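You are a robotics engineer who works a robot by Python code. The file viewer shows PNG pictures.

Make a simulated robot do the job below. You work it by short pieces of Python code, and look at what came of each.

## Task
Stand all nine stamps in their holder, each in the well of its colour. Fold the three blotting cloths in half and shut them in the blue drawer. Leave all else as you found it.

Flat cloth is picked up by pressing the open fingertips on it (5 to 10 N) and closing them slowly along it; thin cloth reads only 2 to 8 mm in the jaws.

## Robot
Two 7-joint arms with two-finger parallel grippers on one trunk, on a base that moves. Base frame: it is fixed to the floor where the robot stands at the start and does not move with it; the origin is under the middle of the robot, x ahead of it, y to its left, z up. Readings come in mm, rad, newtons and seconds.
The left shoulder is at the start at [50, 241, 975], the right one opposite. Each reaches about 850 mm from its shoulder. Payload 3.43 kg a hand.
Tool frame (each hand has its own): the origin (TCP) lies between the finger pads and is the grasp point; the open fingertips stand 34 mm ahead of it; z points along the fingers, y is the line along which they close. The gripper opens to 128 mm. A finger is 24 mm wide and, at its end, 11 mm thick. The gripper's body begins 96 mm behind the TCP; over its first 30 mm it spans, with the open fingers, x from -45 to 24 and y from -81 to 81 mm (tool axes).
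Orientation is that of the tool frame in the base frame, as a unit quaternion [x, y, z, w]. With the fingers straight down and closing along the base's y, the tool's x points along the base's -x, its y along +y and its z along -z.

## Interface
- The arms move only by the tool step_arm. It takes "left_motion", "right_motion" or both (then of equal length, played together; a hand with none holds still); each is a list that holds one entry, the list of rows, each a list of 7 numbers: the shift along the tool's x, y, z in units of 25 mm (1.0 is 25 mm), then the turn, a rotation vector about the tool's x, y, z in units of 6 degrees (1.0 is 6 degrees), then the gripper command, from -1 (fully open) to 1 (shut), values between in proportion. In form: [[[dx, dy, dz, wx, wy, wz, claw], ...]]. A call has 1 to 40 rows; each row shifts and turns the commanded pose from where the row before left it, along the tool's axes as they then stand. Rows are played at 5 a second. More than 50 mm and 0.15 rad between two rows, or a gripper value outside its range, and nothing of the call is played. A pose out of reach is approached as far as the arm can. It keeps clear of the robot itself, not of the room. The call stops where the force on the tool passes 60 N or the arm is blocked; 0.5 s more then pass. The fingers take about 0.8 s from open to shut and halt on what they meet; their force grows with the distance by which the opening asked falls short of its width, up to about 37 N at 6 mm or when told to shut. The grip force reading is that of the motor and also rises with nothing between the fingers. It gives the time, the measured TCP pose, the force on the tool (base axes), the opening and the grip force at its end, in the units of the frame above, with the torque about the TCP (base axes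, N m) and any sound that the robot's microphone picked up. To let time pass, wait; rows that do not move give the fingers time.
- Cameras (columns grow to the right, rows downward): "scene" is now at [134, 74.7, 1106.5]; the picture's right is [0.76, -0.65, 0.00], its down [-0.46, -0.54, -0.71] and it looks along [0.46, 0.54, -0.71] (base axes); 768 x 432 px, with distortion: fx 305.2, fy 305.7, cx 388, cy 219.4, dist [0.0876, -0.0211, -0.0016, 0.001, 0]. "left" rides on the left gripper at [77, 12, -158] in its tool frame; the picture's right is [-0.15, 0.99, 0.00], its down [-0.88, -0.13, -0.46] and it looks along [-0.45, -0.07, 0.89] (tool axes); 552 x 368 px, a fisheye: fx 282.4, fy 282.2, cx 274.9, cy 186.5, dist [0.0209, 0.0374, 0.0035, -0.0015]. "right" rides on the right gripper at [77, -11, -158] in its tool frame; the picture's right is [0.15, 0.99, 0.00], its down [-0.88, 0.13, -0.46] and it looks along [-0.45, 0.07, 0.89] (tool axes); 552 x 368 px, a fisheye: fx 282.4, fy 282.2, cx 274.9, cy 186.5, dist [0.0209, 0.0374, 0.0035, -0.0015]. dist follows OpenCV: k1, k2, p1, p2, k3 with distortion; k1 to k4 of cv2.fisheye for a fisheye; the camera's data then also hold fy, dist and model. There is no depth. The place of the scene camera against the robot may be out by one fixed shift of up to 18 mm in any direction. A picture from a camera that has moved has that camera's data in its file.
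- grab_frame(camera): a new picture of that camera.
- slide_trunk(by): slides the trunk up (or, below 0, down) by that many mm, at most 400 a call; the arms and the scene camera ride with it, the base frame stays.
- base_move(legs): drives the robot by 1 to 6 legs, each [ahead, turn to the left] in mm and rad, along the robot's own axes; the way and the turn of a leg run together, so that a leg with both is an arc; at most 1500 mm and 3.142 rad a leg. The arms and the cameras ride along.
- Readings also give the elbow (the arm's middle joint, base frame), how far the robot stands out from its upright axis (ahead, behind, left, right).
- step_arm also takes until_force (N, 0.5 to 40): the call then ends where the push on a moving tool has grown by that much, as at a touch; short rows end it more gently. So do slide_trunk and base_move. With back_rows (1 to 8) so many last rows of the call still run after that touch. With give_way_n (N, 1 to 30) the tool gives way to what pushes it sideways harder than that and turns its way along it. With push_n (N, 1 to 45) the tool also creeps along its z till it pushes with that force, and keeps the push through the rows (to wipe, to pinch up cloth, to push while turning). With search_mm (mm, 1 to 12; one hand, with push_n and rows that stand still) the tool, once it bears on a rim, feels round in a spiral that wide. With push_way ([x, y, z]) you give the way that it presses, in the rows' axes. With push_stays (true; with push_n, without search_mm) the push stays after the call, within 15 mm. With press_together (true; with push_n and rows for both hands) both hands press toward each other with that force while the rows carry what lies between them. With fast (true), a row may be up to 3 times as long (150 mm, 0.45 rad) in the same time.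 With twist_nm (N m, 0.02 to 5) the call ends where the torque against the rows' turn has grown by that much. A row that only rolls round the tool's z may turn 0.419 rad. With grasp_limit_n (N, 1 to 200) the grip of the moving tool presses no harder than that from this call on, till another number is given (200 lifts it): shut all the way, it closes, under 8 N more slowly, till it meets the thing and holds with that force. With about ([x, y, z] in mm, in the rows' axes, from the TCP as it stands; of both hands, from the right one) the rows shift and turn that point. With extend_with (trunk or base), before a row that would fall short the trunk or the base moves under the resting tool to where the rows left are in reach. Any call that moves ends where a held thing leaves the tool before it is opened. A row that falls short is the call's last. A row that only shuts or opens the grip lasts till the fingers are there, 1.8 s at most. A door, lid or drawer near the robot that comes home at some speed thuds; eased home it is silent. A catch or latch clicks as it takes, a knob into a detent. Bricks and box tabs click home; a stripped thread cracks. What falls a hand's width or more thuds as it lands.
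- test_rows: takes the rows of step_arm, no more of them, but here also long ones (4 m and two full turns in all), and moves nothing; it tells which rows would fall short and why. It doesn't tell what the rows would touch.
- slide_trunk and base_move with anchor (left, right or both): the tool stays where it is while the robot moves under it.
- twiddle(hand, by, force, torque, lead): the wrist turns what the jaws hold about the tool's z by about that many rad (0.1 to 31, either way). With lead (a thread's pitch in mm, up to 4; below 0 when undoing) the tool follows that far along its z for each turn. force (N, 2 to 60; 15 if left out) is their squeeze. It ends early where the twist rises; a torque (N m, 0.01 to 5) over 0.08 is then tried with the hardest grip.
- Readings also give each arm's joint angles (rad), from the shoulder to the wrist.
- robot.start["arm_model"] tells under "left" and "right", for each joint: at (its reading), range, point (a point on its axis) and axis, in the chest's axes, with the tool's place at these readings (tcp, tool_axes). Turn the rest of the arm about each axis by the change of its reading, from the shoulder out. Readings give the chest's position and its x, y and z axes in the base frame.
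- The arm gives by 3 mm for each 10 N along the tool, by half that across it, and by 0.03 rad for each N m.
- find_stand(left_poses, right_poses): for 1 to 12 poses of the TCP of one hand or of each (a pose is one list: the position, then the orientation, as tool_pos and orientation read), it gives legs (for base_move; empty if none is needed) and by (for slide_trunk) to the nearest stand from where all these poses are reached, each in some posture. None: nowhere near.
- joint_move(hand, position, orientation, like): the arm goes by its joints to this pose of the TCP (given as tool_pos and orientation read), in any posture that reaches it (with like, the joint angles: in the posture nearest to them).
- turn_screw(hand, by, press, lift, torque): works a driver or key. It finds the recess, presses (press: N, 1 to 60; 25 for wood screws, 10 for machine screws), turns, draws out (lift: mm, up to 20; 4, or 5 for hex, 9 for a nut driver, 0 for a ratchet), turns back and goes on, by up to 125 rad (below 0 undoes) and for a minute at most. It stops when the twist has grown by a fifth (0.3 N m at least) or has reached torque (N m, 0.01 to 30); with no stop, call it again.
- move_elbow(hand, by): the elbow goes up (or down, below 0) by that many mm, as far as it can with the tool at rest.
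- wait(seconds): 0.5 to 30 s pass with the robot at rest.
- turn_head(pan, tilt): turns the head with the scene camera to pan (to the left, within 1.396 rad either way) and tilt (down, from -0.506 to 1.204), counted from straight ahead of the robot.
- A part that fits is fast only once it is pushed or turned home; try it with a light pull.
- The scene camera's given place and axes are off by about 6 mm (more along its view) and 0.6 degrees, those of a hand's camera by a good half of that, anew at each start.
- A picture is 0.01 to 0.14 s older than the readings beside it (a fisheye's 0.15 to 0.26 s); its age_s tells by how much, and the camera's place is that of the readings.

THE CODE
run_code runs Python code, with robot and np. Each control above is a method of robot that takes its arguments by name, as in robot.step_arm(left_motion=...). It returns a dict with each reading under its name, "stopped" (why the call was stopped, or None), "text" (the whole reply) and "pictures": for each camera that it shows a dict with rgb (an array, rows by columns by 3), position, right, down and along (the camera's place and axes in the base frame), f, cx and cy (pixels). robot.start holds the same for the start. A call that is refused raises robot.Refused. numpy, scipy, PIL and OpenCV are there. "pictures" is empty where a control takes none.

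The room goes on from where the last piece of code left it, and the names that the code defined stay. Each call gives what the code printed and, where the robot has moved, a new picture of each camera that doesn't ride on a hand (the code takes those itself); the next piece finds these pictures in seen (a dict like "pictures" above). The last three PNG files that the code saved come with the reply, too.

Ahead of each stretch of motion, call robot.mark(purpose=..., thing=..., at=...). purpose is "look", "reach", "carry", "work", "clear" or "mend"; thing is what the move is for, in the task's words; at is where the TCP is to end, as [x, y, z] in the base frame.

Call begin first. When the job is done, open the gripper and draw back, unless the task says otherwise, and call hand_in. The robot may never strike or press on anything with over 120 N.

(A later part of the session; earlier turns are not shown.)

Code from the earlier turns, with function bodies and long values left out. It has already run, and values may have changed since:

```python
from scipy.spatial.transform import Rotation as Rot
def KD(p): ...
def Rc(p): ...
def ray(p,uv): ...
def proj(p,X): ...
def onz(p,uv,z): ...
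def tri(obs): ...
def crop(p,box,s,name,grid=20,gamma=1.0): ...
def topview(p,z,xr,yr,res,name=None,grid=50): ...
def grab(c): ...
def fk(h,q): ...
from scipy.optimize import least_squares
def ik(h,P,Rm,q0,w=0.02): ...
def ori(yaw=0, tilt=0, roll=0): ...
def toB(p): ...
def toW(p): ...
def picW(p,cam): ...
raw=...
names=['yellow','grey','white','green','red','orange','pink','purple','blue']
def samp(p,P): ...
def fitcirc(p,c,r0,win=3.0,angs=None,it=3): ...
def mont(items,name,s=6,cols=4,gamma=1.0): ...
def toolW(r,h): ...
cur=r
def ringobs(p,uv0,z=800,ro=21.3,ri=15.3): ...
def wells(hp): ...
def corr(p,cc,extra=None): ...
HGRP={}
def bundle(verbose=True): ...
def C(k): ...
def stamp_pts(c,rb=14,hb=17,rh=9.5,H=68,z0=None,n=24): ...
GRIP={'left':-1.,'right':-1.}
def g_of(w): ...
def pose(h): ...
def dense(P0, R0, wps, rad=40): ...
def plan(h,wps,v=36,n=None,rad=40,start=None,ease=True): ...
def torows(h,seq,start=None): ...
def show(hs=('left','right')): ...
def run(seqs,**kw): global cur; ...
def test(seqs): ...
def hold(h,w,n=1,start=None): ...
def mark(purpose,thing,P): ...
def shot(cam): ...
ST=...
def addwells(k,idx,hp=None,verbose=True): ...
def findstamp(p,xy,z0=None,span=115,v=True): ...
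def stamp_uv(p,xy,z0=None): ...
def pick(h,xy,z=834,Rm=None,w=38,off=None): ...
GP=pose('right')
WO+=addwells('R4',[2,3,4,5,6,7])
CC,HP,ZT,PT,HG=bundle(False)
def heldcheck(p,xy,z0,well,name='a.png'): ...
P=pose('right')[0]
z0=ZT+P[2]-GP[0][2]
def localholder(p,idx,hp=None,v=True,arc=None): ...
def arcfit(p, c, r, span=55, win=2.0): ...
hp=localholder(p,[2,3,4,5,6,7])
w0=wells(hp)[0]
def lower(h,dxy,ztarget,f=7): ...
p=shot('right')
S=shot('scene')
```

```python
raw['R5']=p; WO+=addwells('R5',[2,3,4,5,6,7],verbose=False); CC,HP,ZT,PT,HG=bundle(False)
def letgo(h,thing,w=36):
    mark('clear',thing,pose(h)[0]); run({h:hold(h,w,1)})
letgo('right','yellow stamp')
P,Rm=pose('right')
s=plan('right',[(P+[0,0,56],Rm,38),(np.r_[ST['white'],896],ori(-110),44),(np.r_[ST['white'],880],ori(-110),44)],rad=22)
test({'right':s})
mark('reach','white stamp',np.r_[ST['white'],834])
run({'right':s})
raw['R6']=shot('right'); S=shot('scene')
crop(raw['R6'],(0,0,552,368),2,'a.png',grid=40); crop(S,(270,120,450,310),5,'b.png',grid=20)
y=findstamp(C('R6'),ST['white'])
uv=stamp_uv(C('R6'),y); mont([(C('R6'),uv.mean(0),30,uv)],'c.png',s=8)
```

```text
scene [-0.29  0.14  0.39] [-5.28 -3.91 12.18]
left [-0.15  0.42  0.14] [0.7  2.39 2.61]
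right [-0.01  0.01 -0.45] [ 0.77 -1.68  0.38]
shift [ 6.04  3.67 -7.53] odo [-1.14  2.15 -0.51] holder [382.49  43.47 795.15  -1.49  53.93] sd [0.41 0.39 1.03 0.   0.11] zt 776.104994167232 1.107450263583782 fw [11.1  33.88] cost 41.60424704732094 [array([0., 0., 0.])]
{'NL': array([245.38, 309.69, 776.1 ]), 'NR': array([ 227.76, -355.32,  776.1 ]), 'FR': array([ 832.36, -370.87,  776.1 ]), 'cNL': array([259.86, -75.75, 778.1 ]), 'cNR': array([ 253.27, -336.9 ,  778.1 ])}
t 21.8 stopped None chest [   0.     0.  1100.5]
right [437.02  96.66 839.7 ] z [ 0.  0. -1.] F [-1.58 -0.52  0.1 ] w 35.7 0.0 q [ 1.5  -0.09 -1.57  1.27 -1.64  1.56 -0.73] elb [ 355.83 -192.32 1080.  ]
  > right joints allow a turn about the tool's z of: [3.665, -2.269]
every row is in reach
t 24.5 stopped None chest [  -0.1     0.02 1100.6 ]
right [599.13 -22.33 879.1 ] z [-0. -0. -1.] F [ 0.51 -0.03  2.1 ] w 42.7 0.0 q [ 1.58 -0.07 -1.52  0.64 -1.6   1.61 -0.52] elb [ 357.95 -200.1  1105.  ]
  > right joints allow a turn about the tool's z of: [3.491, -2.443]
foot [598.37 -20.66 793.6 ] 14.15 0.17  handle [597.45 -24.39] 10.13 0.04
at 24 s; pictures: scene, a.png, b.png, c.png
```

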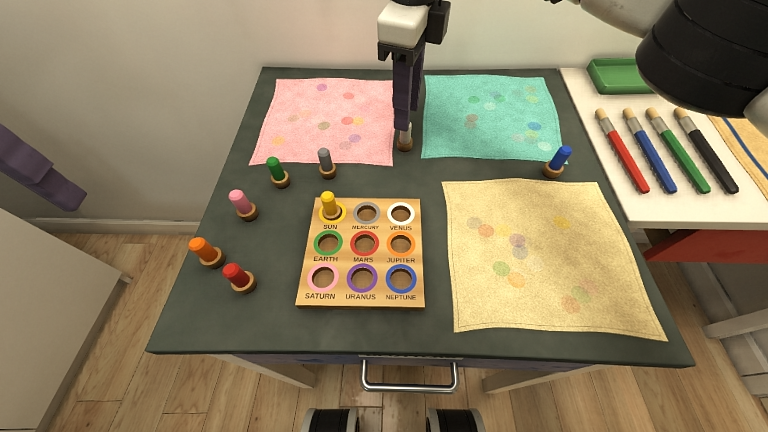

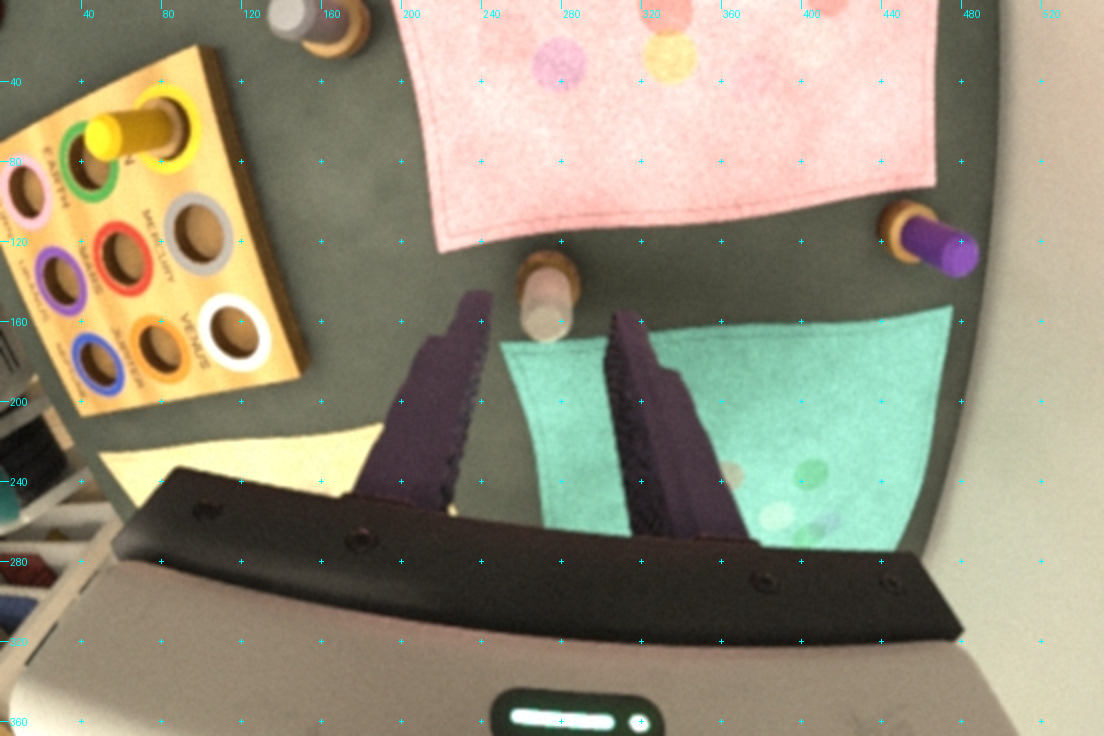

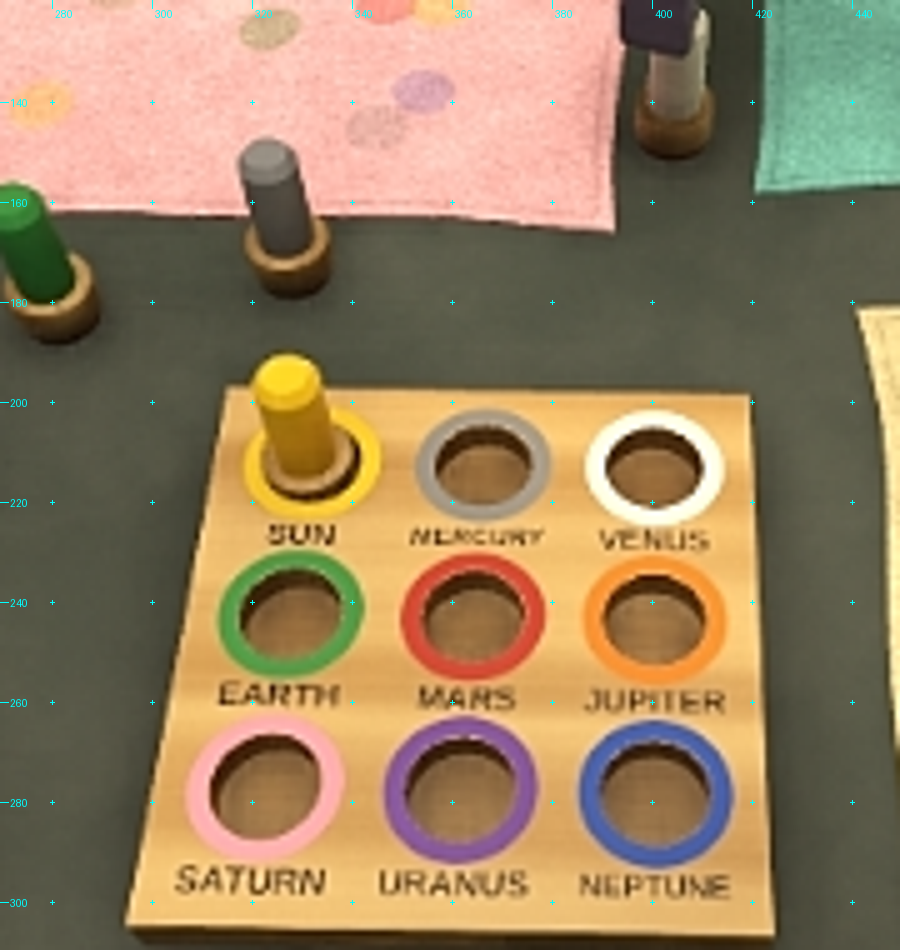

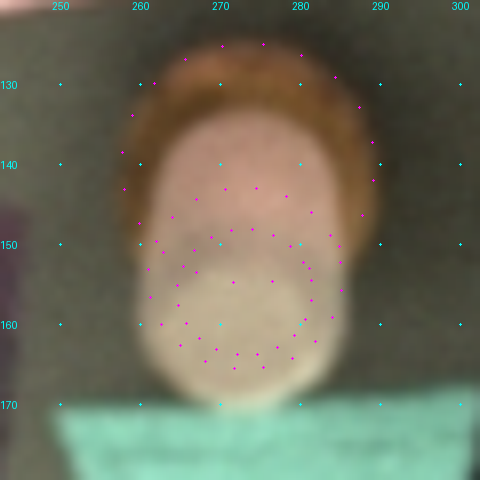

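```python
def arcfit(p,c,r,span=55,win=2.0,far=False):
    c=np.array(c,float); d=p['position'][:2]-c[:2]; a=np.arctan2(d[1],d[0])+(np.pi if far else 0); an=a+np.radians(np.arange(-span,span+1,4)); D=np.c_[np.cos(an),np.sin(an),0*an]
    for k in range(3):
        rs=np.arange(r-win-1,r+win+1.01,0.2); v=samp(p,c+D[:,None,:]*rs[None,:,None])
        g=np.linalg.norm(v[:,10:]-v[:,:-10],axis=-1); rr=rs[5:-5]
        g2=np.clip(g-0.7*g.max(1,keepdims=True),0,None); re=(g2*rr).sum(1)/(g2.sum(1)+1e-9)
        pts=c[:2]+D[:,:2]*re[:,None]
        s=least_squares(lambda x:np.linalg.norm(pts-x,axis=1)-r,c[:2],loss='cauchy',f_scale=.3); c[:2]=s.x
    return c,round(float(np.median(np.abs(s.fun))),2)
def findstamp(p,xy,z0=None,span=70):
    z0=ZT if z0 is None else z0
    a,ea=arcfit(p,[*xy[:2],z0+17.5],9.6,span,2.2); b,eb=arcfit(p,[*a[:2],z0+53.5],9.7,span,2.2,far=True)
    print('handle base',a[:2],ea,'top',b[:2],eb)
    return (a[:2]+b[:2])/2
WO=[w for w in WO if w[0]!='R5']; del raw['R5']
HGRP['R6']=1; WO+=addwells('R6',[1,2,4,5,6,7,8],verbose=True)
CC,HP,ZT,PT,HG=bundle(False)
for k,xy in(('R3',[531,-26]),('R6',[597.5,-24]),('R6',ST['purple']),('R4',[511,192]),('R4',[532,113.7])): print(k,findstamp(C(k),xy))
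```

```text
R6 grey [ 0.69 -0.3 ] [ 1.45 -0.19] r 20.9 14.8 e 0.16 0.07
R6 white [ 0.53 -0.06] [0.99 0.14] r 22.1 14.5 e 0.12 0.08
R6 red [ 1.44 -0.31] [ 2.16 -0.2 ] r 20.7 14.4 e 0.07 0.11
R6 orange [1.1  0.09] [1.93 0.38] r 21.0 14.4 e 0.16 0.14
R6 pink [ 2.4  -0.94] [ 2.94 -0.93] r 21.1 14.6 e 0.15 0.08
R6 purple [ 2.12 -0.35] [ 2.93 -0.21] r 20.7 14.2 e 0.14 0.20
R6 blue [1.85 0.15] [2.78 0.35] r 20.7 14.0 e 0.12 0.20
scene [-0.33  0.09  0.38] [-5.13 -2.08 14.63]
left [-0.12  0.42  0.13] [0.7  2.66 2.33]
right [ 0.06 -0.09 -0.49] [ 1.22 -1.15 -0.15]
shift [ 6.39  3.54 -3.99] odo [-1.39  1.86 -0.23] holder [382.49  43.5  795.05  -1.46  53.97] sd [0.44 0.41 1.08 0.   0.11] zt 776.2140808115921 1.1592813425051913 fw [11.1  33.46] cost 28.96489588074814 [array([0., 0., 0.]), array([-0.78, -0.06, -0.  ])]
{'NL': array([245.12, 309.79, 776.21]), 'NR': array([ 227.82, -355.56,  776.21]), 'FR': array([ 831.67, -370.33,  776.21]), 'cNL': array([259.74, -75.9 , 778.21]), 'cNR': array([ 253.29, -337.3 ,  778.21])}
handle base [531.29 -26.29] 0.13 top [531.71 -26.94] 0.05
R3 [531.5  -26.61]
handle base [597.57 -23.88] 0.14 top [597.27 -24.75] 0.25
R6 [597.42 -24.31]
handle base [775.28 -23.7 ] 0.28 top [781.52 -26.33] 0.1
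R6 [778.4  -25.01]
handle base [510.42 192.19] 0.04 top [511.77 191.26] 0.47
R4 [511.09 191.72]
handle base [530.68 114.13] 0.09 top [530.45 114.44] 0.23
R4 [530.57 114.29]
at 24 s; pictures: none, as the robot has not moved
```

```python
def carry(h,name,Rm2,xy,zup=876,zh=860,via=[]):
    P,Rm=pose(h)
    mark('carry',name+' stamp',np.r_[xy,840])
    s=plan(h,[(np.r_[P[:2],zup],Rm)]+via+[(np.r_[xy,zup],Rm2),(np.r_[xy,zh],Rm2)],v=30,rad=22)
    return run({h:s})
def aim(h,name,idx):
    p=corr(shot(h),CC); i=names.index(name); P=pose(h)[0]; z0=ZT+P[2]-GP[0][2]
    hp=localholder(p,idx); w0=wells(hp)[i]
    a=arcfit(p,w0,21.1,70); b=arcfit(p,w0,14.9,60); print('well',w0,a,b)
    hb=arcfit(p,[*P[:2],z0+17.5],9.6,50); fl=arcfit(p,[*P[:2],z0+3],14.2,50); tp=arcfit(p,[*P[:2],z0+53.5],9.7,50,far=True)
    print('tool',P,'handle base',hb,'foot low',fl,'top',tp)
    d=(w0[:2]+a[0][:2]+b[0][:2])/3-(hb[0][:2]+fl[0][:2])/2; print('shift',d)
    heldcheck(p,(hb[0][:2]+fl[0][:2])/2,z0,w0); crop(p,(0,0,552,368),2,'b.png',grid=40)
    return d,p
Rm=ori(-110)
pick('right',[597.5,-24.2],Rm=Rm); GP=pose('right')
W=wells(HP)
if 14<cur['right_width']<22:
    carry('right','white',Rm,W[2,:2])
    d,p=aim('right','white',[3,4,5,6,7,8])
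```

```text
t 25.9 stopped None chest [   0.     0.  1100.6]
right [598.03 -23.8  834.7 ] z [-0. -0. -1.] F [-1.87 -0.45  1.3 ] w 38.8 0.0 q [ 1.51 -0.06 -1.55  0.65 -1.63  1.54 -0.52] elb [ 357.2 -203.  1082. ]
  > right joints allow a turn about the tool's z of: [3.491, -2.443]
t 27.5 stopped None chest [  -0.05   -0.19 1100.6 ]
right [598.1  -23.92 834.7 ] z [-0.  0. -1.] F [-0.43  0.32  0.7 ] w 18.9 17.1 q [ 1.51 -0.05 -1.55  0.66 -1.62  1.54 -0.51] elb [ 357.67 -205.19 1082.  ]
  > right joints allow a turn about the tool's z of: [3.491, -2.443]
t 30.0 stopped None chest [  -0.1     0.02 1100.6 ]
right [434.69 -11.59 860.2 ] z [ 0.  0. -1.] F [-0.97 -0.57  0.9 ] w 18.9 17.8 q [ 1.53  0.26 -1.54  1.63 -1.61  1.59  0.14] elb [ 354.52 -301.46 1089.  ]
  > right joints allow a turn about the tool's z of: [2.793, -3.142]
holder shift [-0.92 -0.88  1.05  0.01] res px 0.189249898787466
well [434.14 -12.7  796.09] (array([434.21, -12.21, 796.09]), 0.07) (array([434.35, -12.37, 796.09]), 0.07)
tool [434.69 -11.59 860.2 ] handle base (array([434.96, -12.65, 819.21]), 0.1) foot low (array([435.04,  -9.21, 804.71]), 0.06) top (array([433.46, -13.55, 855.21]), 0.22)
shift [-0.77 -1.5 ]
at 30 s; pictures: scene, a.png, b.png
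```

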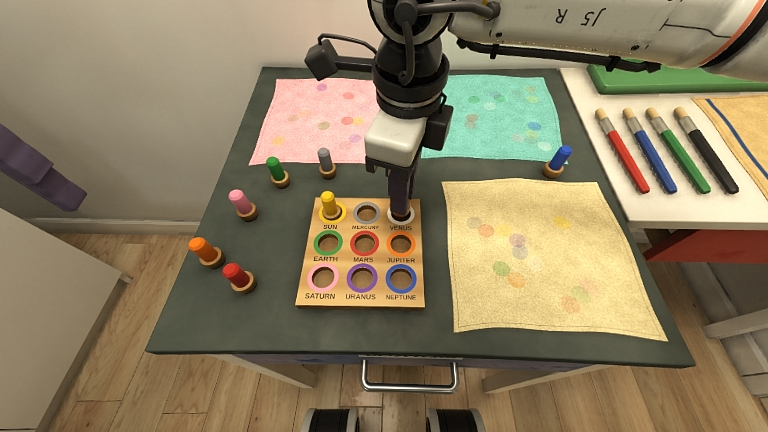

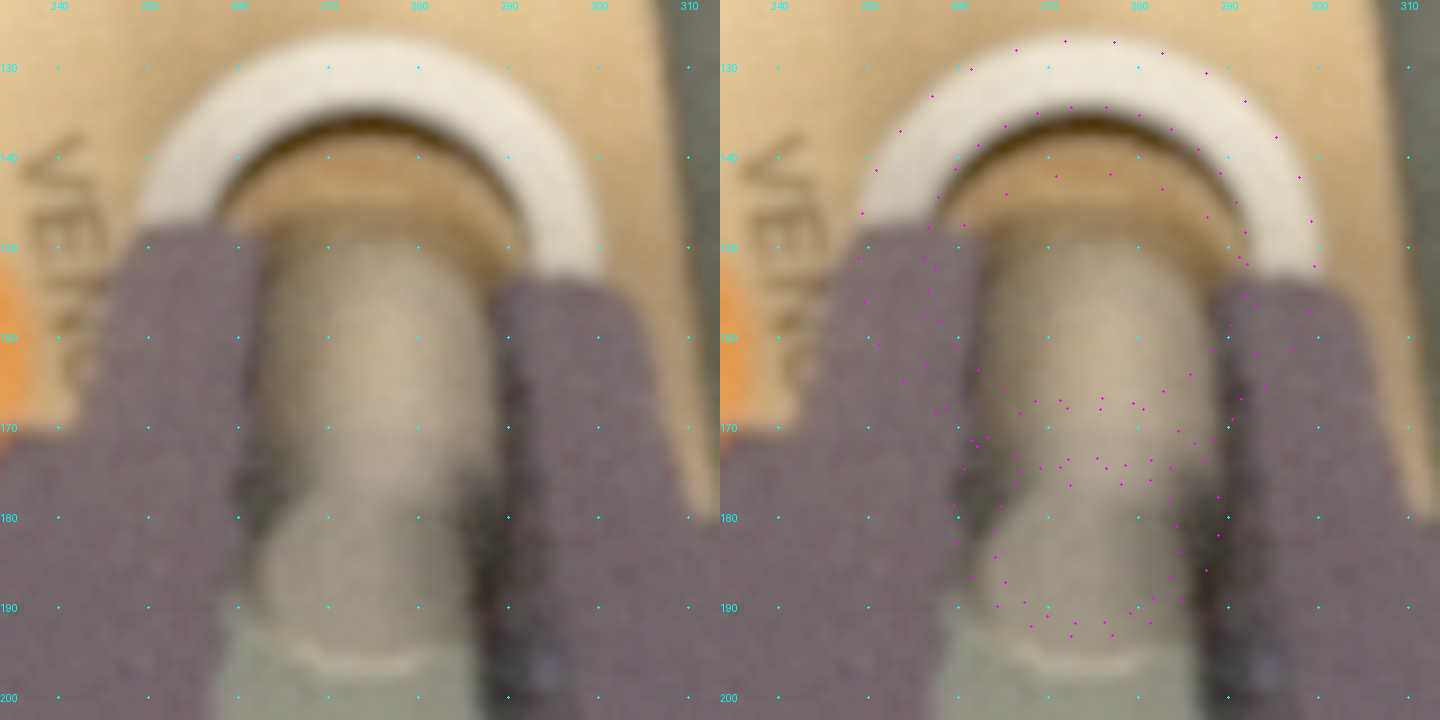

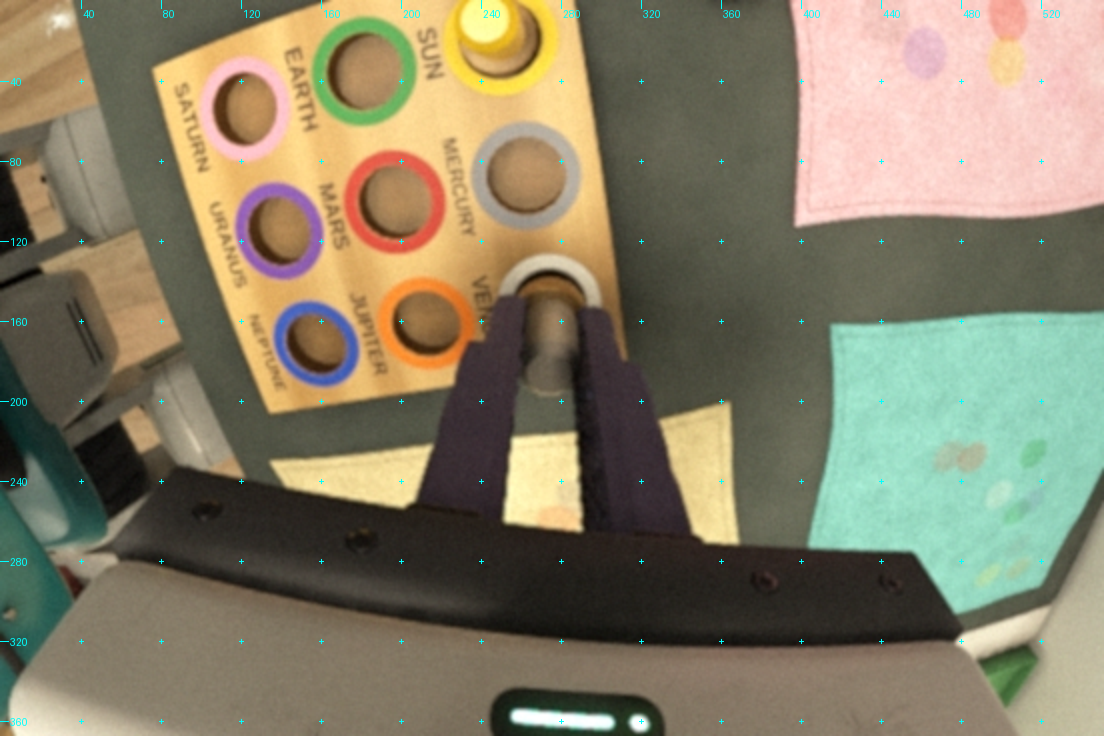

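```python
lower('right',[-0.4,0.0],836)
if pose('right')[0][2]<843.5: letgo('right','white stamp')
p=shot('right'); crop(p,(200,90,350,230),5,'a.png',grid=20,gamma=.6)
# posture check for the far purple stamp
ST['purple']=np.array([779.,-25.])
q=np.array(cur['right_joint angles'])
for tilt in(45,50,55,60):
    Rm=ori(17,tilt,180); P=np.r_[ST['purple'],819]-18*Rm[:,2]
    qq,e1,e2=ik('right',P-[0,0,1100.5],Rm,q); print(tilt,P,qq,round(e1,1),round(e2,3),fk('right',qq)[2][3])
    for yaw in(60,75,90):
        Rm=ori(yaw,tilt,180); P=np.r_[wells(HP)[7,:2],825]-18*Rm[:,2]
        q2,e1,e2=ik('right',P-[0,0,1100.5],Rm,qq); print('   place',yaw,q2,round(e1,1),round(e2,3),fk('right',q2)[2][3],fk('right',q2)[2][5])
```

```text
t 31.9 stopped stopped in row 6 (right hand): the force on the tool changed by as much as was asked; the commanded pose now lies on the row's line, as far along as the tool got chest [  -0.1     0.02 1100.5 ]
right [434.5  -11.54 840.7 ] z [ 0.  0. -1.] F [-0.61 -0.36  2.6 ] w 18.9 18.5 q [ 1.5   0.26 -1.56  1.63 -1.64  1.57  0.14] elb [ 353.55 -301.21 1079.  ]
  > right joints allow a turn about the tool's z of: [2.793, -3.142]
  > stopped in row 6 (right hand): the force on the tool changed by as much as was asked; the commanded pose now lies on the row's line, as far along as the tool got
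t 32.7 stopped None chest [   0.     0.  1100.5]
right [434.53 -11.45 840.6 ] z [ 0.   -0.01 -1.  ] F [-1.57  0.72  1.1 ] w 35.7 0.0 q [ 1.5   0.25 -1.56  1.62 -1.64  1.57  0.14] elb [ 354.05 -299.27 1080.  ]
  > right joints allow a turn about the tool's z of: [2.793, -3.142]
45 [766.83 -28.72 831.73] [ 1.39  0.05 -1.56  0.67 -2.05  0.7   0.52] 0.0 0.0 [ 355.44 -235.38  -56.46]
   place 60 [ 1.25  0.62 -1.71  2.44 -2.61  1.04  0.97] 0.0 0.0 [ 300.01 -404.79  -84.95] [ 238.66 -110.68  -95.93]
   place 75 [ 1.49  0.68 -1.88  2.34 -2.33  0.67  0.66] 0.0 0.0 [ 302.01 -420.69  -27.46] [ 281.99 -128.63  -95.92]
   place 90 [ 1.36  0.72 -1.7   2.2  -1.79  0.67 -0.1 ] 0.0 0.0 [ 290.66 -430.03  -53.88] [ 328.52 -134.75  -95.91]
50 [765.81 -29.03 830.57] [ 1.33  0.11 -1.51  0.79 -2.27  0.66  0.67] 0.0 0.0 [ 351.81 -255.48  -72.26]
   place 60 [ 1.07  0.68 -1.62  2.45 -2.74  1.01  0.89] 0.0 0.0 [ 271.47 -421.39 -122.31] [ 231.18 -123.63 -112.27]
   place 75 [ 1.26  0.76 -1.73  2.35 -2.38  0.66  0.52] 0.0 0.0 [ 275.54 -441.34  -74.5 ] [ 278.12 -143.08 -112.26]
   place 90 [ 1.29  0.77 -1.68  2.19 -1.76  0.58 -0.2 ] 0.0 0.0 [ 276.63 -442.5   -67.78] [ 328.52 -149.72 -112.25]
55 [764.9  -29.31 829.32] [ 1.26  0.15 -1.44  0.88 -2.48  0.62  0.79] 0.0 0.0 [ 345.67 -268.8   -91.24]
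   place 60 [ 0.81  0.73 -1.45  2.46 -2.83  0.95  0.73] 0.0 0.0 [ 227.83 -433.66 -166.77] [ 224.44 -135.31 -129.85]
   place 75 [ 1.22  0.81 -1.76  2.35 -2.51  0.54  0.56] 0.0 0.0 [ 262.79 -452.51  -80.88] [ 274.63 -156.11 -129.84]
   place 90 [ 1.14  0.81 -1.57  2.18 -1.71  0.55 -0.36] 0.0 0.0 [ 256.06 -452.99  -95.71] [ 328.53 -163.21 -129.83]
60 [764.09 -29.56 828.  ] [ 1.17  0.17 -1.33  0.94 -2.71  0.59  0.86] 0.0 0.0 [ 335.97 -275.83 -116.32]
   place 60 [ 0.4   0.71 -1.12  2.45 -2.83  0.89  0.42] 0.0 0.0 [ 153.82 -429.27 -224.34] [ 218.51 -145.62 -148.53]
   place 75 [ 1.12  0.86 -1.72  2.33 -2.6   0.44  0.55] 0.0 0.0 [ 244.54 -462.7   -97.77] [ 271.55 -167.61 -148.53]
   place 90 [ 0.88  0.83 -1.35  2.16 -1.65  0.59 -0.54] 0.0 0.0 [ 225.3  -457.28 -138.01] [ 328.54 -175.12 -148.53]
at 33 s; pictures: scene, a.png
```

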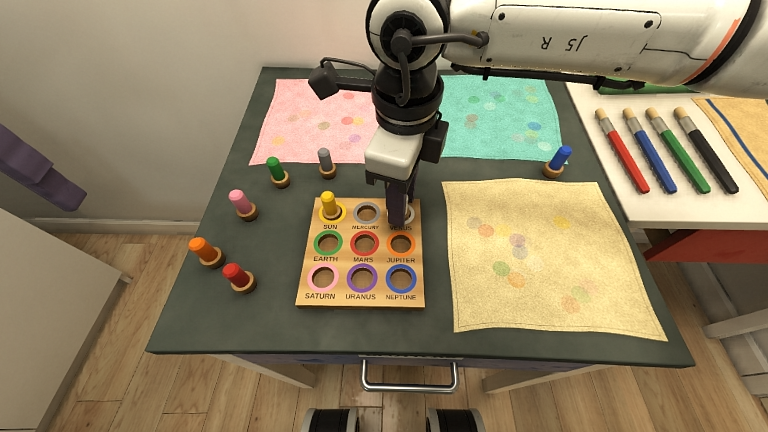

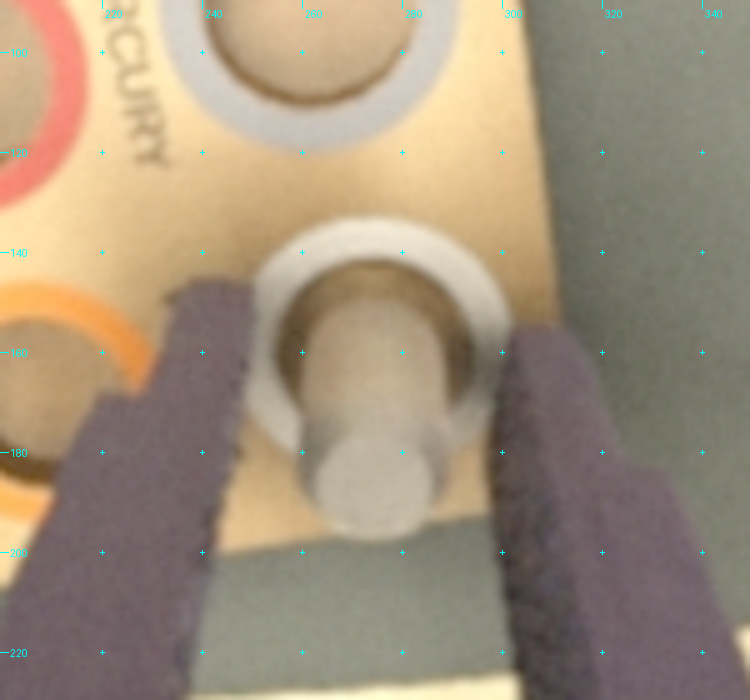

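```python
P,Rm=pose('right'); Rp=ori(17,45,180)
Pg=np.r_[ST['purple'],819]-18*Rp[:,2]; Ph=Pg-45*Rp[:,2]
s=plan('right',[(P+[0,0,58],Rm,38),(Ph-35*Rp[:,2],Rp,44),(Ph,Rp,44)],rad=28)
print(len(s)); t=test({'right':s})
if 'every row is in reach' in t['text']:
    mark('reach','purple stamp',Pg); run({'right':s})
    p=corr(shot('right'),CC); crop(p,(0,0,552,368),2,'a.png',grid=40)
    y=findstamp(p,ST['purple']); uv=stamp_uv(p,y); mont([(p,uv.mean(0),40),(p,uv.mean(0),40,uv)],'c.png',s=8,gamma=.7)
```

```text
13
every row is in reach
t 35.8 stopped None chest [   0.     0.  1100.6]
right [736.52 -39.4  862.3 ] z [ 0.67  0.21 -0.71] F [-3.3   0.03 -2.5 ] w 44.8 0.0 q [ 1.37  0.21 -1.44  1.01 -2.23  0.87  0.66] elb [ 352.2 -286.4 1043. ]
  > right joints allow a turn about the tool's z of: [2.793, -3.84]
handle base [778.71 -26.81] 0.32 top [782.33 -22.95] 0.22
at 36 s; pictures: scene, a.png, c.png
```

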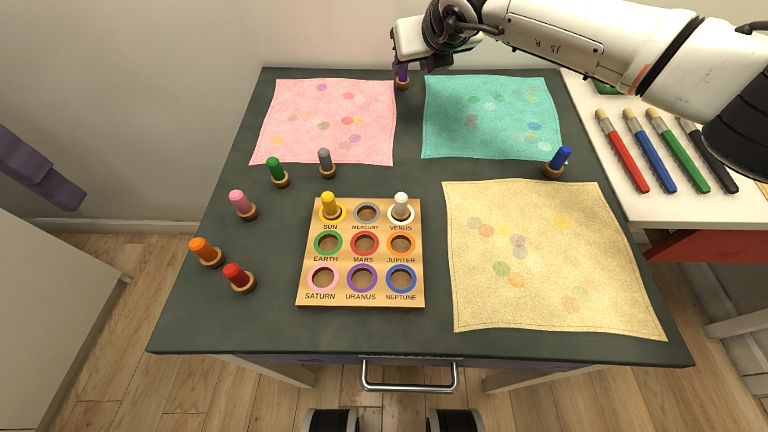

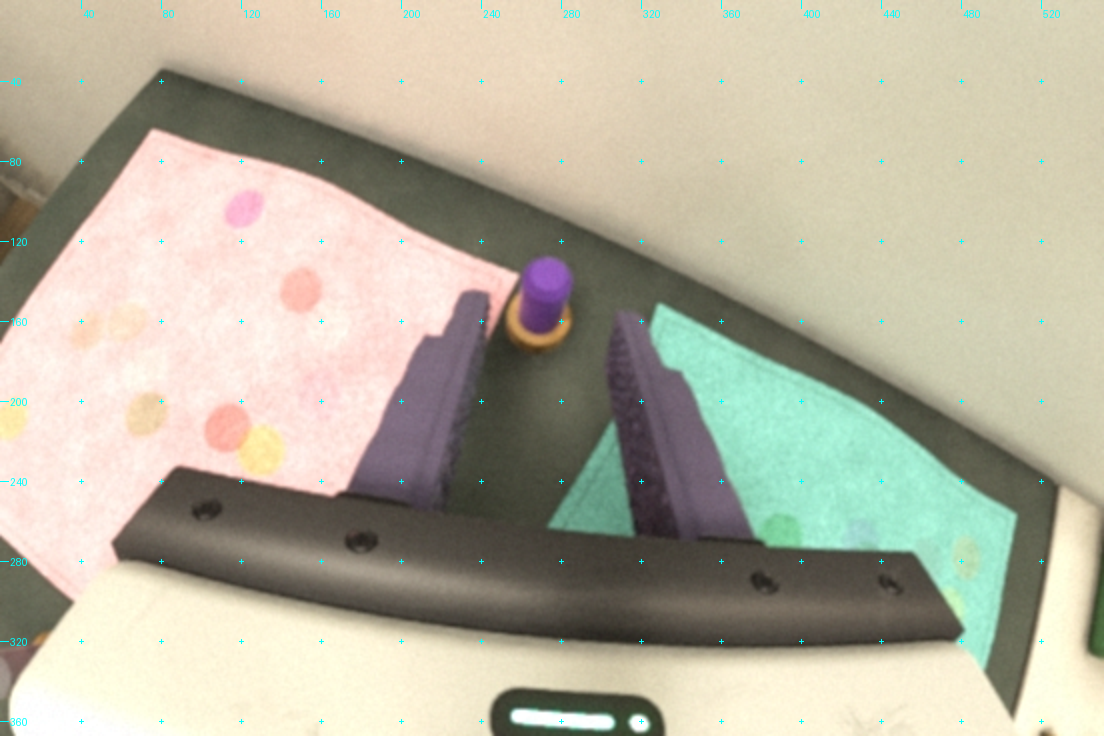

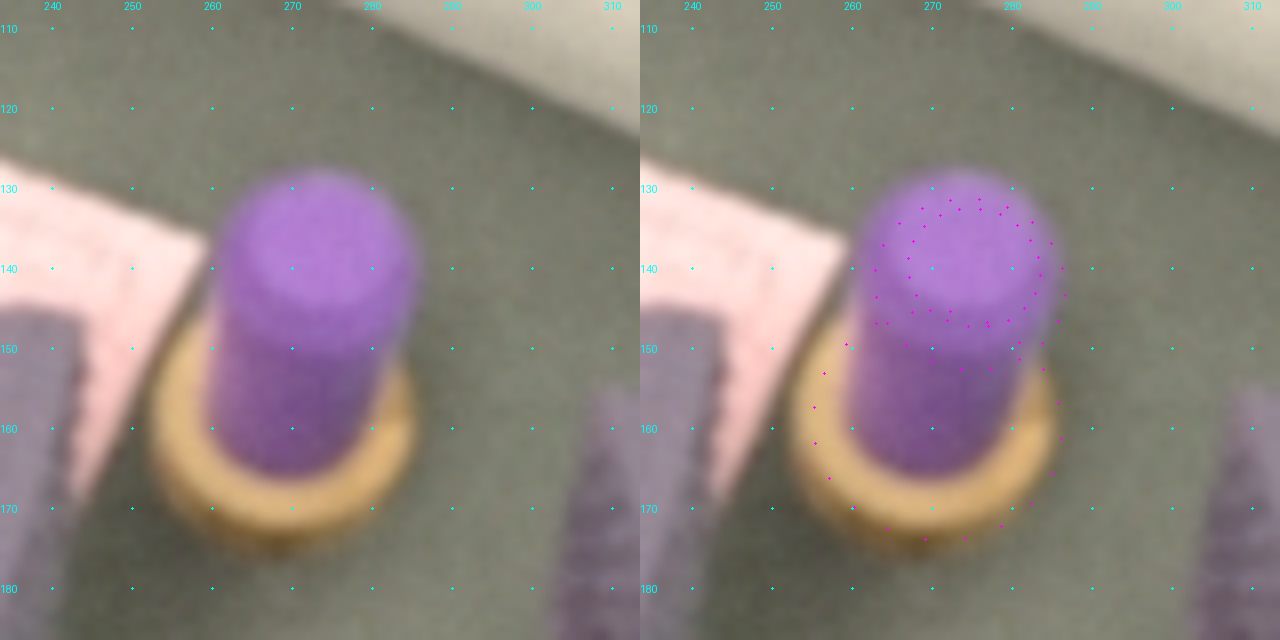

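```python
y=findstamp(p,[782.3,-23]); print(fitcirc(p,[*y,ZT+17.5],14.2,1.5,angs=np.arange(90,300,5)))
Pg=np.r_[y,819]-18*Rp[:,2]
pick('right',Pg[:2],z=Pg[2],Rm=Rp); GP=pose('right'); 
p=corr(shot('right'),CC); y2=findstamp(p,y); uv=stamp_uv(p,y2); mont([(p,uv.mean(0),40),(p,uv.mean(0),40,uv)],'c.png',s=8,gamma=.7)
OFF=GP[1].T@(np.r_[y2,ZT]-GP[0]); print(OFF)
```

```text
handle base [781.99 -22.69] 0.04 top [782.37 -23.02] 0.19
(array([781.8 , -22.73, 793.71]), np.float64(14.526719624221306), np.float64(0.1156434797455903))
t 37.2 stopped None chest [  -0.02   -0.1  1100.5 ]
right [769.75 -26.29 831.7 ] z [ 0.68  0.21 -0.7 ] F [-1.38 -0.16 -0.3 ] w 37.8 0.2 q [ 1.34  0.02 -1.42  0.62 -2.14  0.73  0.46] elb [ 352.89 -227.71 1033.  ]
  > right joints allow a turn about the tool's z of: [2.793, -3.491]
t 38.9 stopped None chest [   0.     0.  1100.5]
right [769.73 -26.39 831.7 ] z [ 0.68  0.21 -0.7 ] F [-1.31 -0.28  0.3 ] w 18.5 17.2 q [ 1.34  0.02 -1.42  0.63 -2.14  0.73  0.46] elb [ 352.89 -227.71 1033.  ]
  > right joints allow a turn about the tool's z of: [2.793, -3.491]
handle base [780.59 -23.55] 0.08 top [780.87 -23.52] 0.22
[-31.39   0.58  47.14]
at 39 s; pictures: scene, c.png
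```

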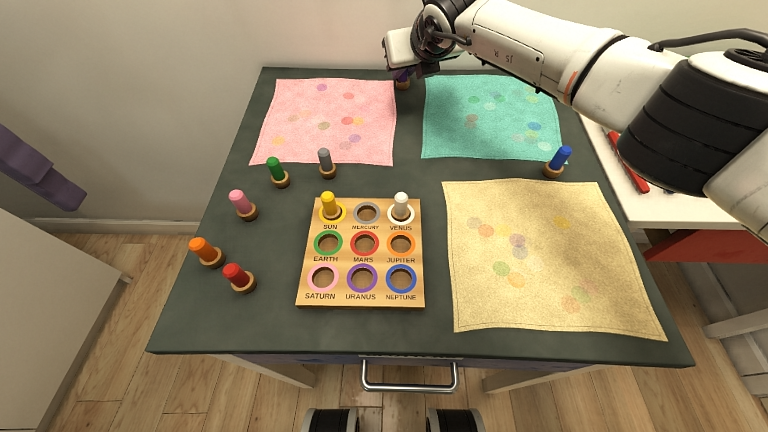

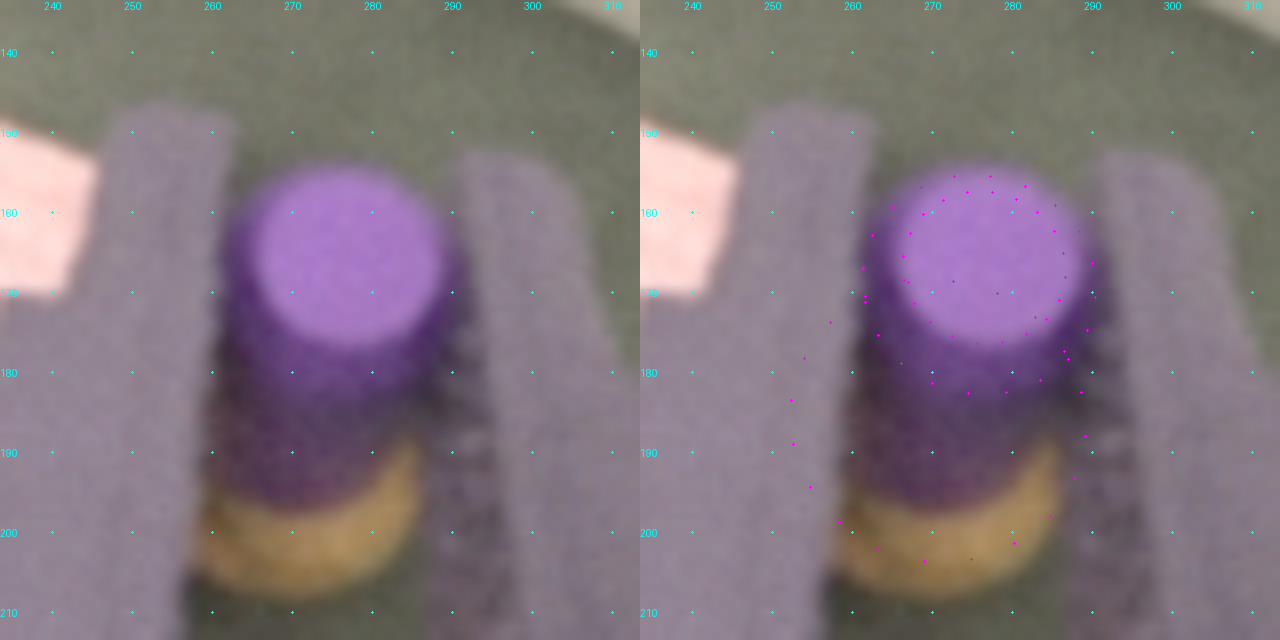

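```python
P,Rm=GP; Rq=Rot.from_euler('z',63,degrees=True).as_matrix()@Rm
wp=wells(HP)[7]+[-0.4,-0.4,0]
Ph=np.r_[wp[:2],ZT+26]-Rq@OFF
s=plan('right',[(P+[-8,0,55],Rm),(np.r_[Ph[0]+40,Ph[1],P[2]+80],Rq),(Ph+[0,0,40],Rq),(Ph,Rq)],v=34,rad=40)
t=test({'right':s}); print(len(s))
if 'every row is in reach' in t['text']:
    mark('carry','purple stamp',Ph-[0,0,20]); run({'right':s})
    p=corr(shot('right'),CC); crop(p,(0,0,552,368),2,'b.png',grid=40)
    P,Rm=pose('right'); B=P+Rm@OFF; print('bottom',B)
    hp=localholder(p,[3,4,6,8]); w0=wells(hp)[7]; print(w0)
    y2=findstamp(p,B[:2],B[2]); heldcheck(p,y2,B[2],w0)
    S=shot('scene'); crop(S,(290,200,450,320),6,'c.png',grid=20)
```

```text
every row is in reach
18
t 42.9 stopped None chest [   0.     0.  1100.2]
right [325.73  34.81 858.4 ] z [ 0.12  0.7  -0.71] F [-1.05 -0.87  1.6 ] w 18.5 17.7 q [ 1.24  0.72 -1.54  2.31 -2.05  0.83  0.25] elb [ 282.96 -430.67 1021.  ]
  > right joints allow a turn about the tool's z of: [3.491, -4.363]
bottom [327.89  45.86 802.89]
holder shift [-1.05 -0.1  -2.11  0.41] res px 0.4253559880629041
[327.47  44.39 792.94]
handle base [327.98  45.98] 0.11 top [327.87  46.6 ] 0.13
at 43 s; pictures: scene, b.png, a.png, c.png
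```

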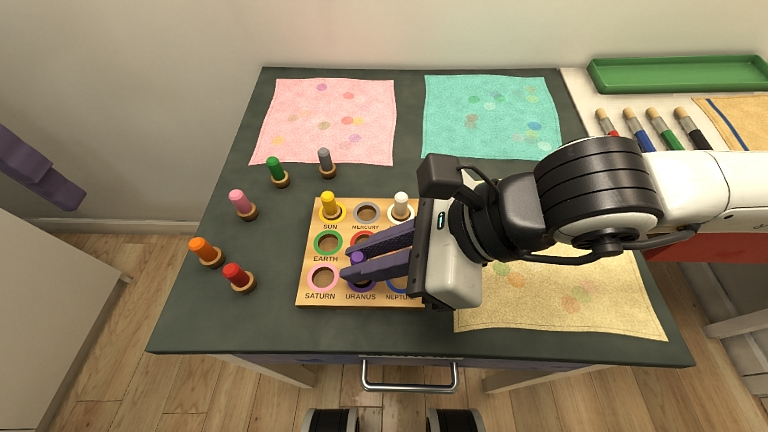

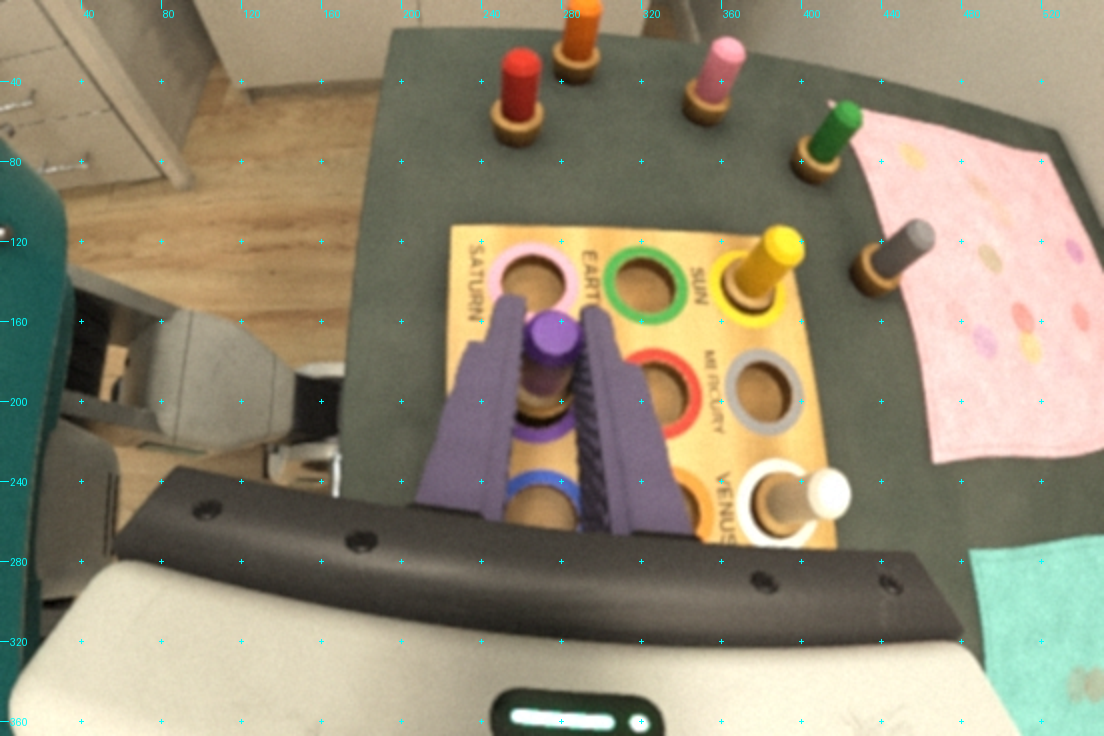

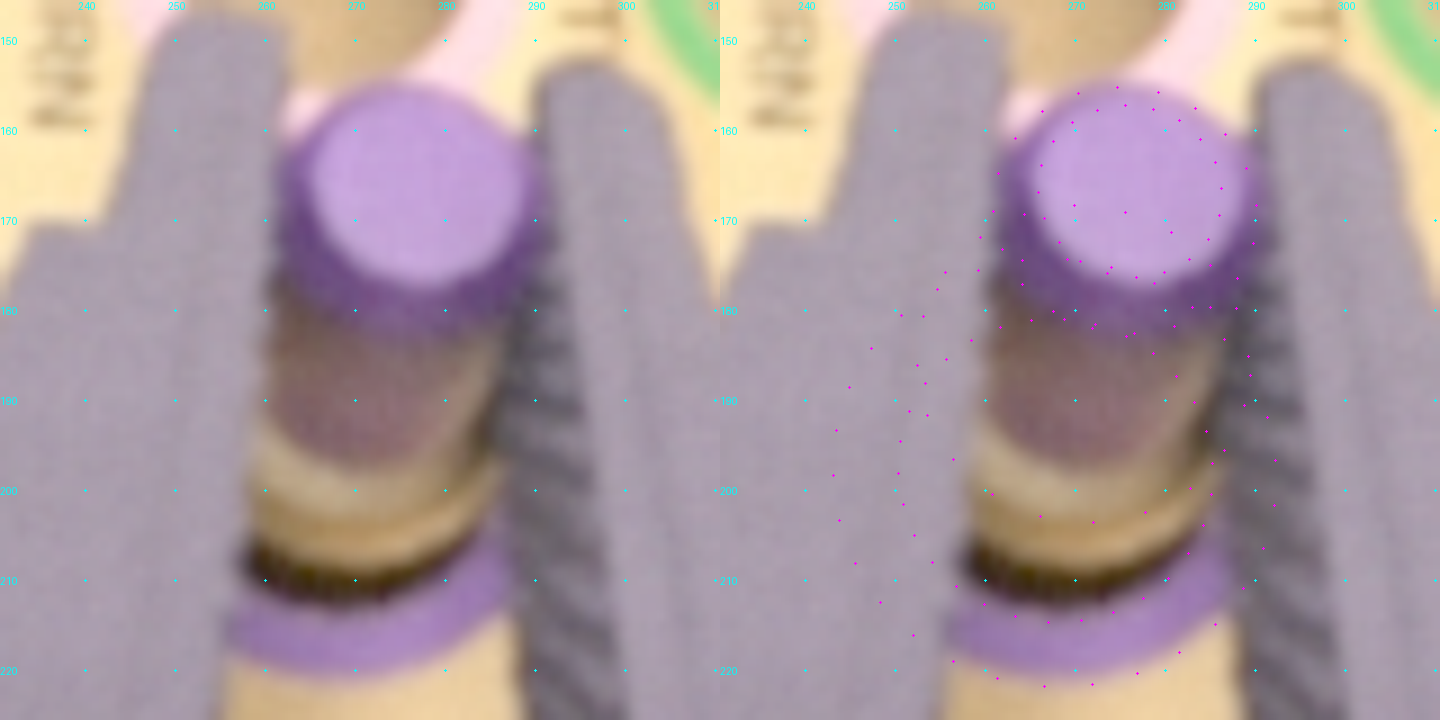

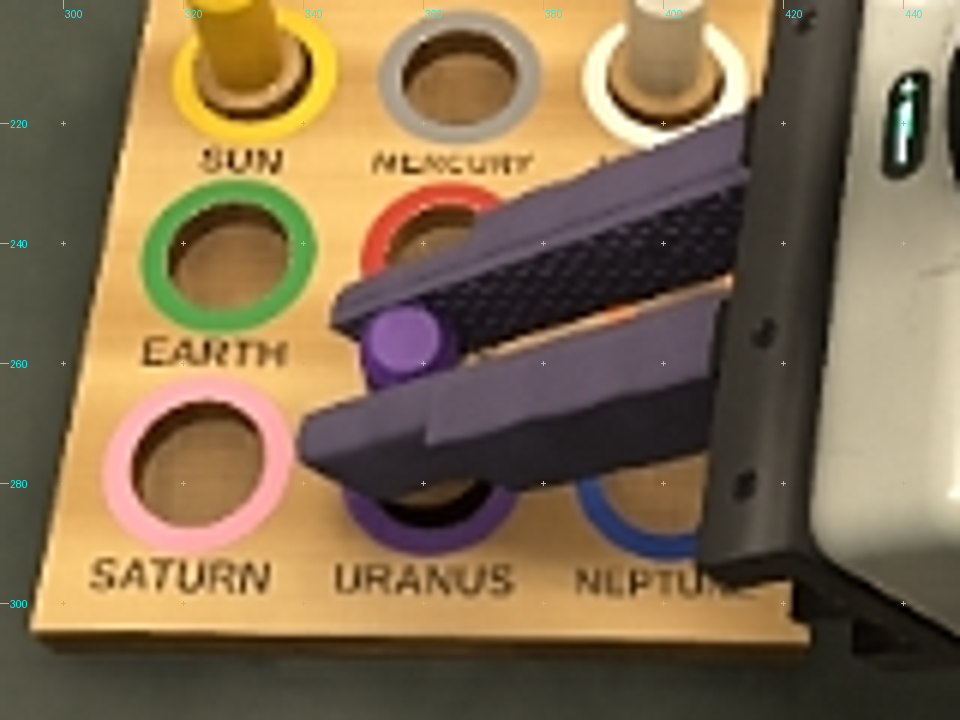

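```python
print(arcfit(p,w0,21.1,35),arcfit(p,w0,14.9,35), onz(corr(S,CC),(357.3,256.3),B[2]+57))
lower('right',[-0.3,-0.7],833)
dz=pose('right')[0][2]-GP[0][2]; print('dz',dz)
if dz<8.5: letgo('right','purple stamp',40)
p=shot('right'); crop(p,(200,120,350,250),5,'a.png',grid=20,gamma=.6)
```

```text
(array([328.11,  44.8 , 792.94]), 0.12) (array([327.91,  45.14, 792.94]), 0.12) [330.17  45.91 859.89]
t 45.1 stopped stopped in row 7 (right hand): the force on the tool changed by as much as was asked; the commanded pose now lies on the row's line, as far along as the tool got chest [  -0.1     0.02 1100.1 ]
right [325.87  34.15 837.7 ] z [ 0.12  0.7  -0.71] F [-2.73 -1.77  1.2 ] w 18.5 17.7 q [ 1.19  0.72 -1.56  2.29 -2.1   0.81  0.24] elb [ 278.83 -430.64 1009.  ]
  > right joints allow a turn about the tool's z of: [3.491, -4.363]
  > stopped in row 7 (right hand): the force on the tool changed by as much as was asked; the commanded pose now lies on the row's line, as far along as the tool got
dz 6.0
t 45.9 stopped None chest [   0.     0.  1100.2]
right [325.78  34.18 837.7 ] z [ 0.12  0.7  -0.71] F [-2.85 -1.43  0.5 ] w 39.5 0.0 q [ 1.19  0.72 -1.56  2.29 -2.1   0.81  0.24] elb [ 278.83 -430.64 1009.  ]
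  > right joints allow a turn about the tool's z of: [3.491, -4.363]
at 46 s; pictures: scene, a.png
```

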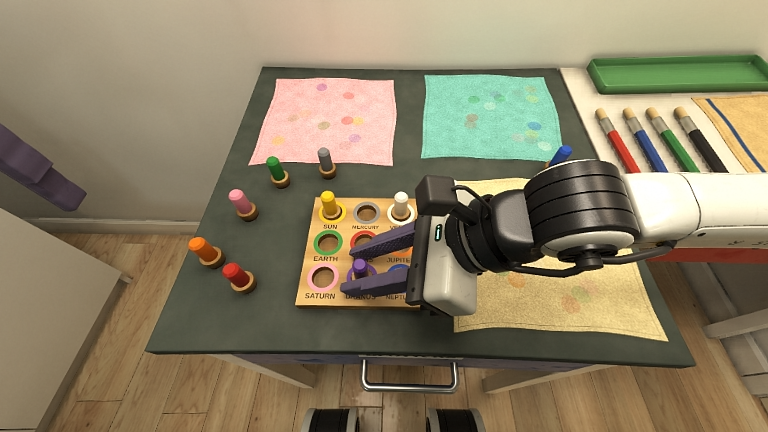

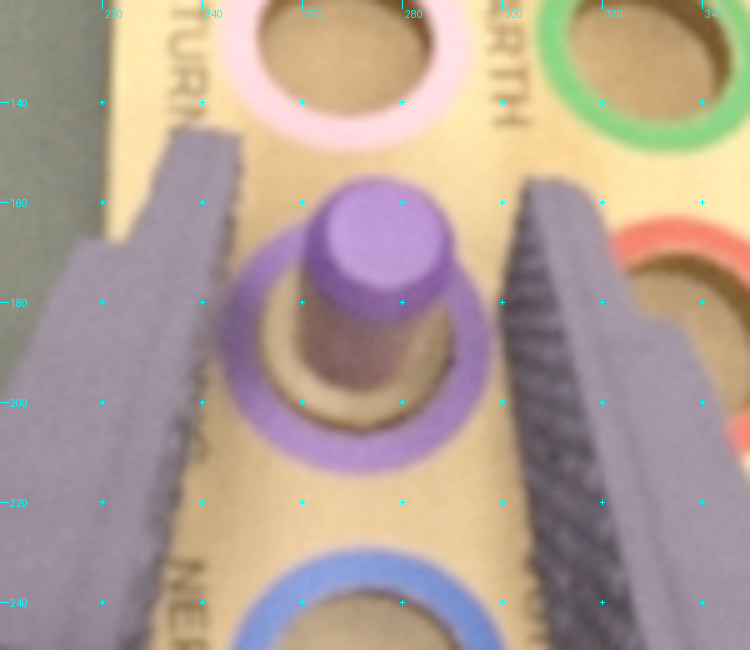

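```python
ST['grey']=np.array([531.8,113.8]); ST['green']=np.array([511.3,192.]); ST['pink']=np.array([443.9,231.3])
P,Rm=pose('right'); Rb=ori(40,0,180)
wr=[(P+[-3,-22,52],Rm,40),(np.r_[ST['blue']+[-15,20],905],Rb,44),(np.r_[ST['blue'],880],Rb,44)]
Rl=ori(-40)
wl=[(np.r_[ST['grey']+[-15,25],910],Rl,48),(np.r_[ST['grey'],880],Rl,44)]
n=max(len(plan('right',wr)),len(plan('left',wl)))
ss={'right':plan('right',wr,n=n,rad=30),'left':plan('left',wl,n=n,rad=30)}
t=test(ss); print(n)
if 'every row is in reach' in t['text']:
    mark('reach','blue stamp',np.r_[ST['blue'],834]); run(ss)
    p=corr(shot('right'),CC); raw['L7']=shot('left'); pl=C('L7'); crop(p,(0,0,552,368),2,'a.png',grid=40); crop(pl,(0,0,552,368),2,'b.png',grid=40)
    yb=findstamp(p,ST['blue']); yg=findstamp(pl,ST['grey'])
    u1=stamp_uv(p,yb);u2=stamp_uv(pl,yg); mont([(p,u1.mean(0),35,u1),(pl,u2.mean(0),35,u2)],'c.png',s=8,gamma=.7)
```

```text
left hand would fall short: row 11, 12, 13, 14 (row 11: joint 1, 2 at its end (1 is at the shoulder); short by 21.0 mm and 0.035 rad; another posture of the arm reaches the last pose; with extend_with the robot looks for a place from which the rows are in reach)
14
at 46 s; pictures: scene
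```

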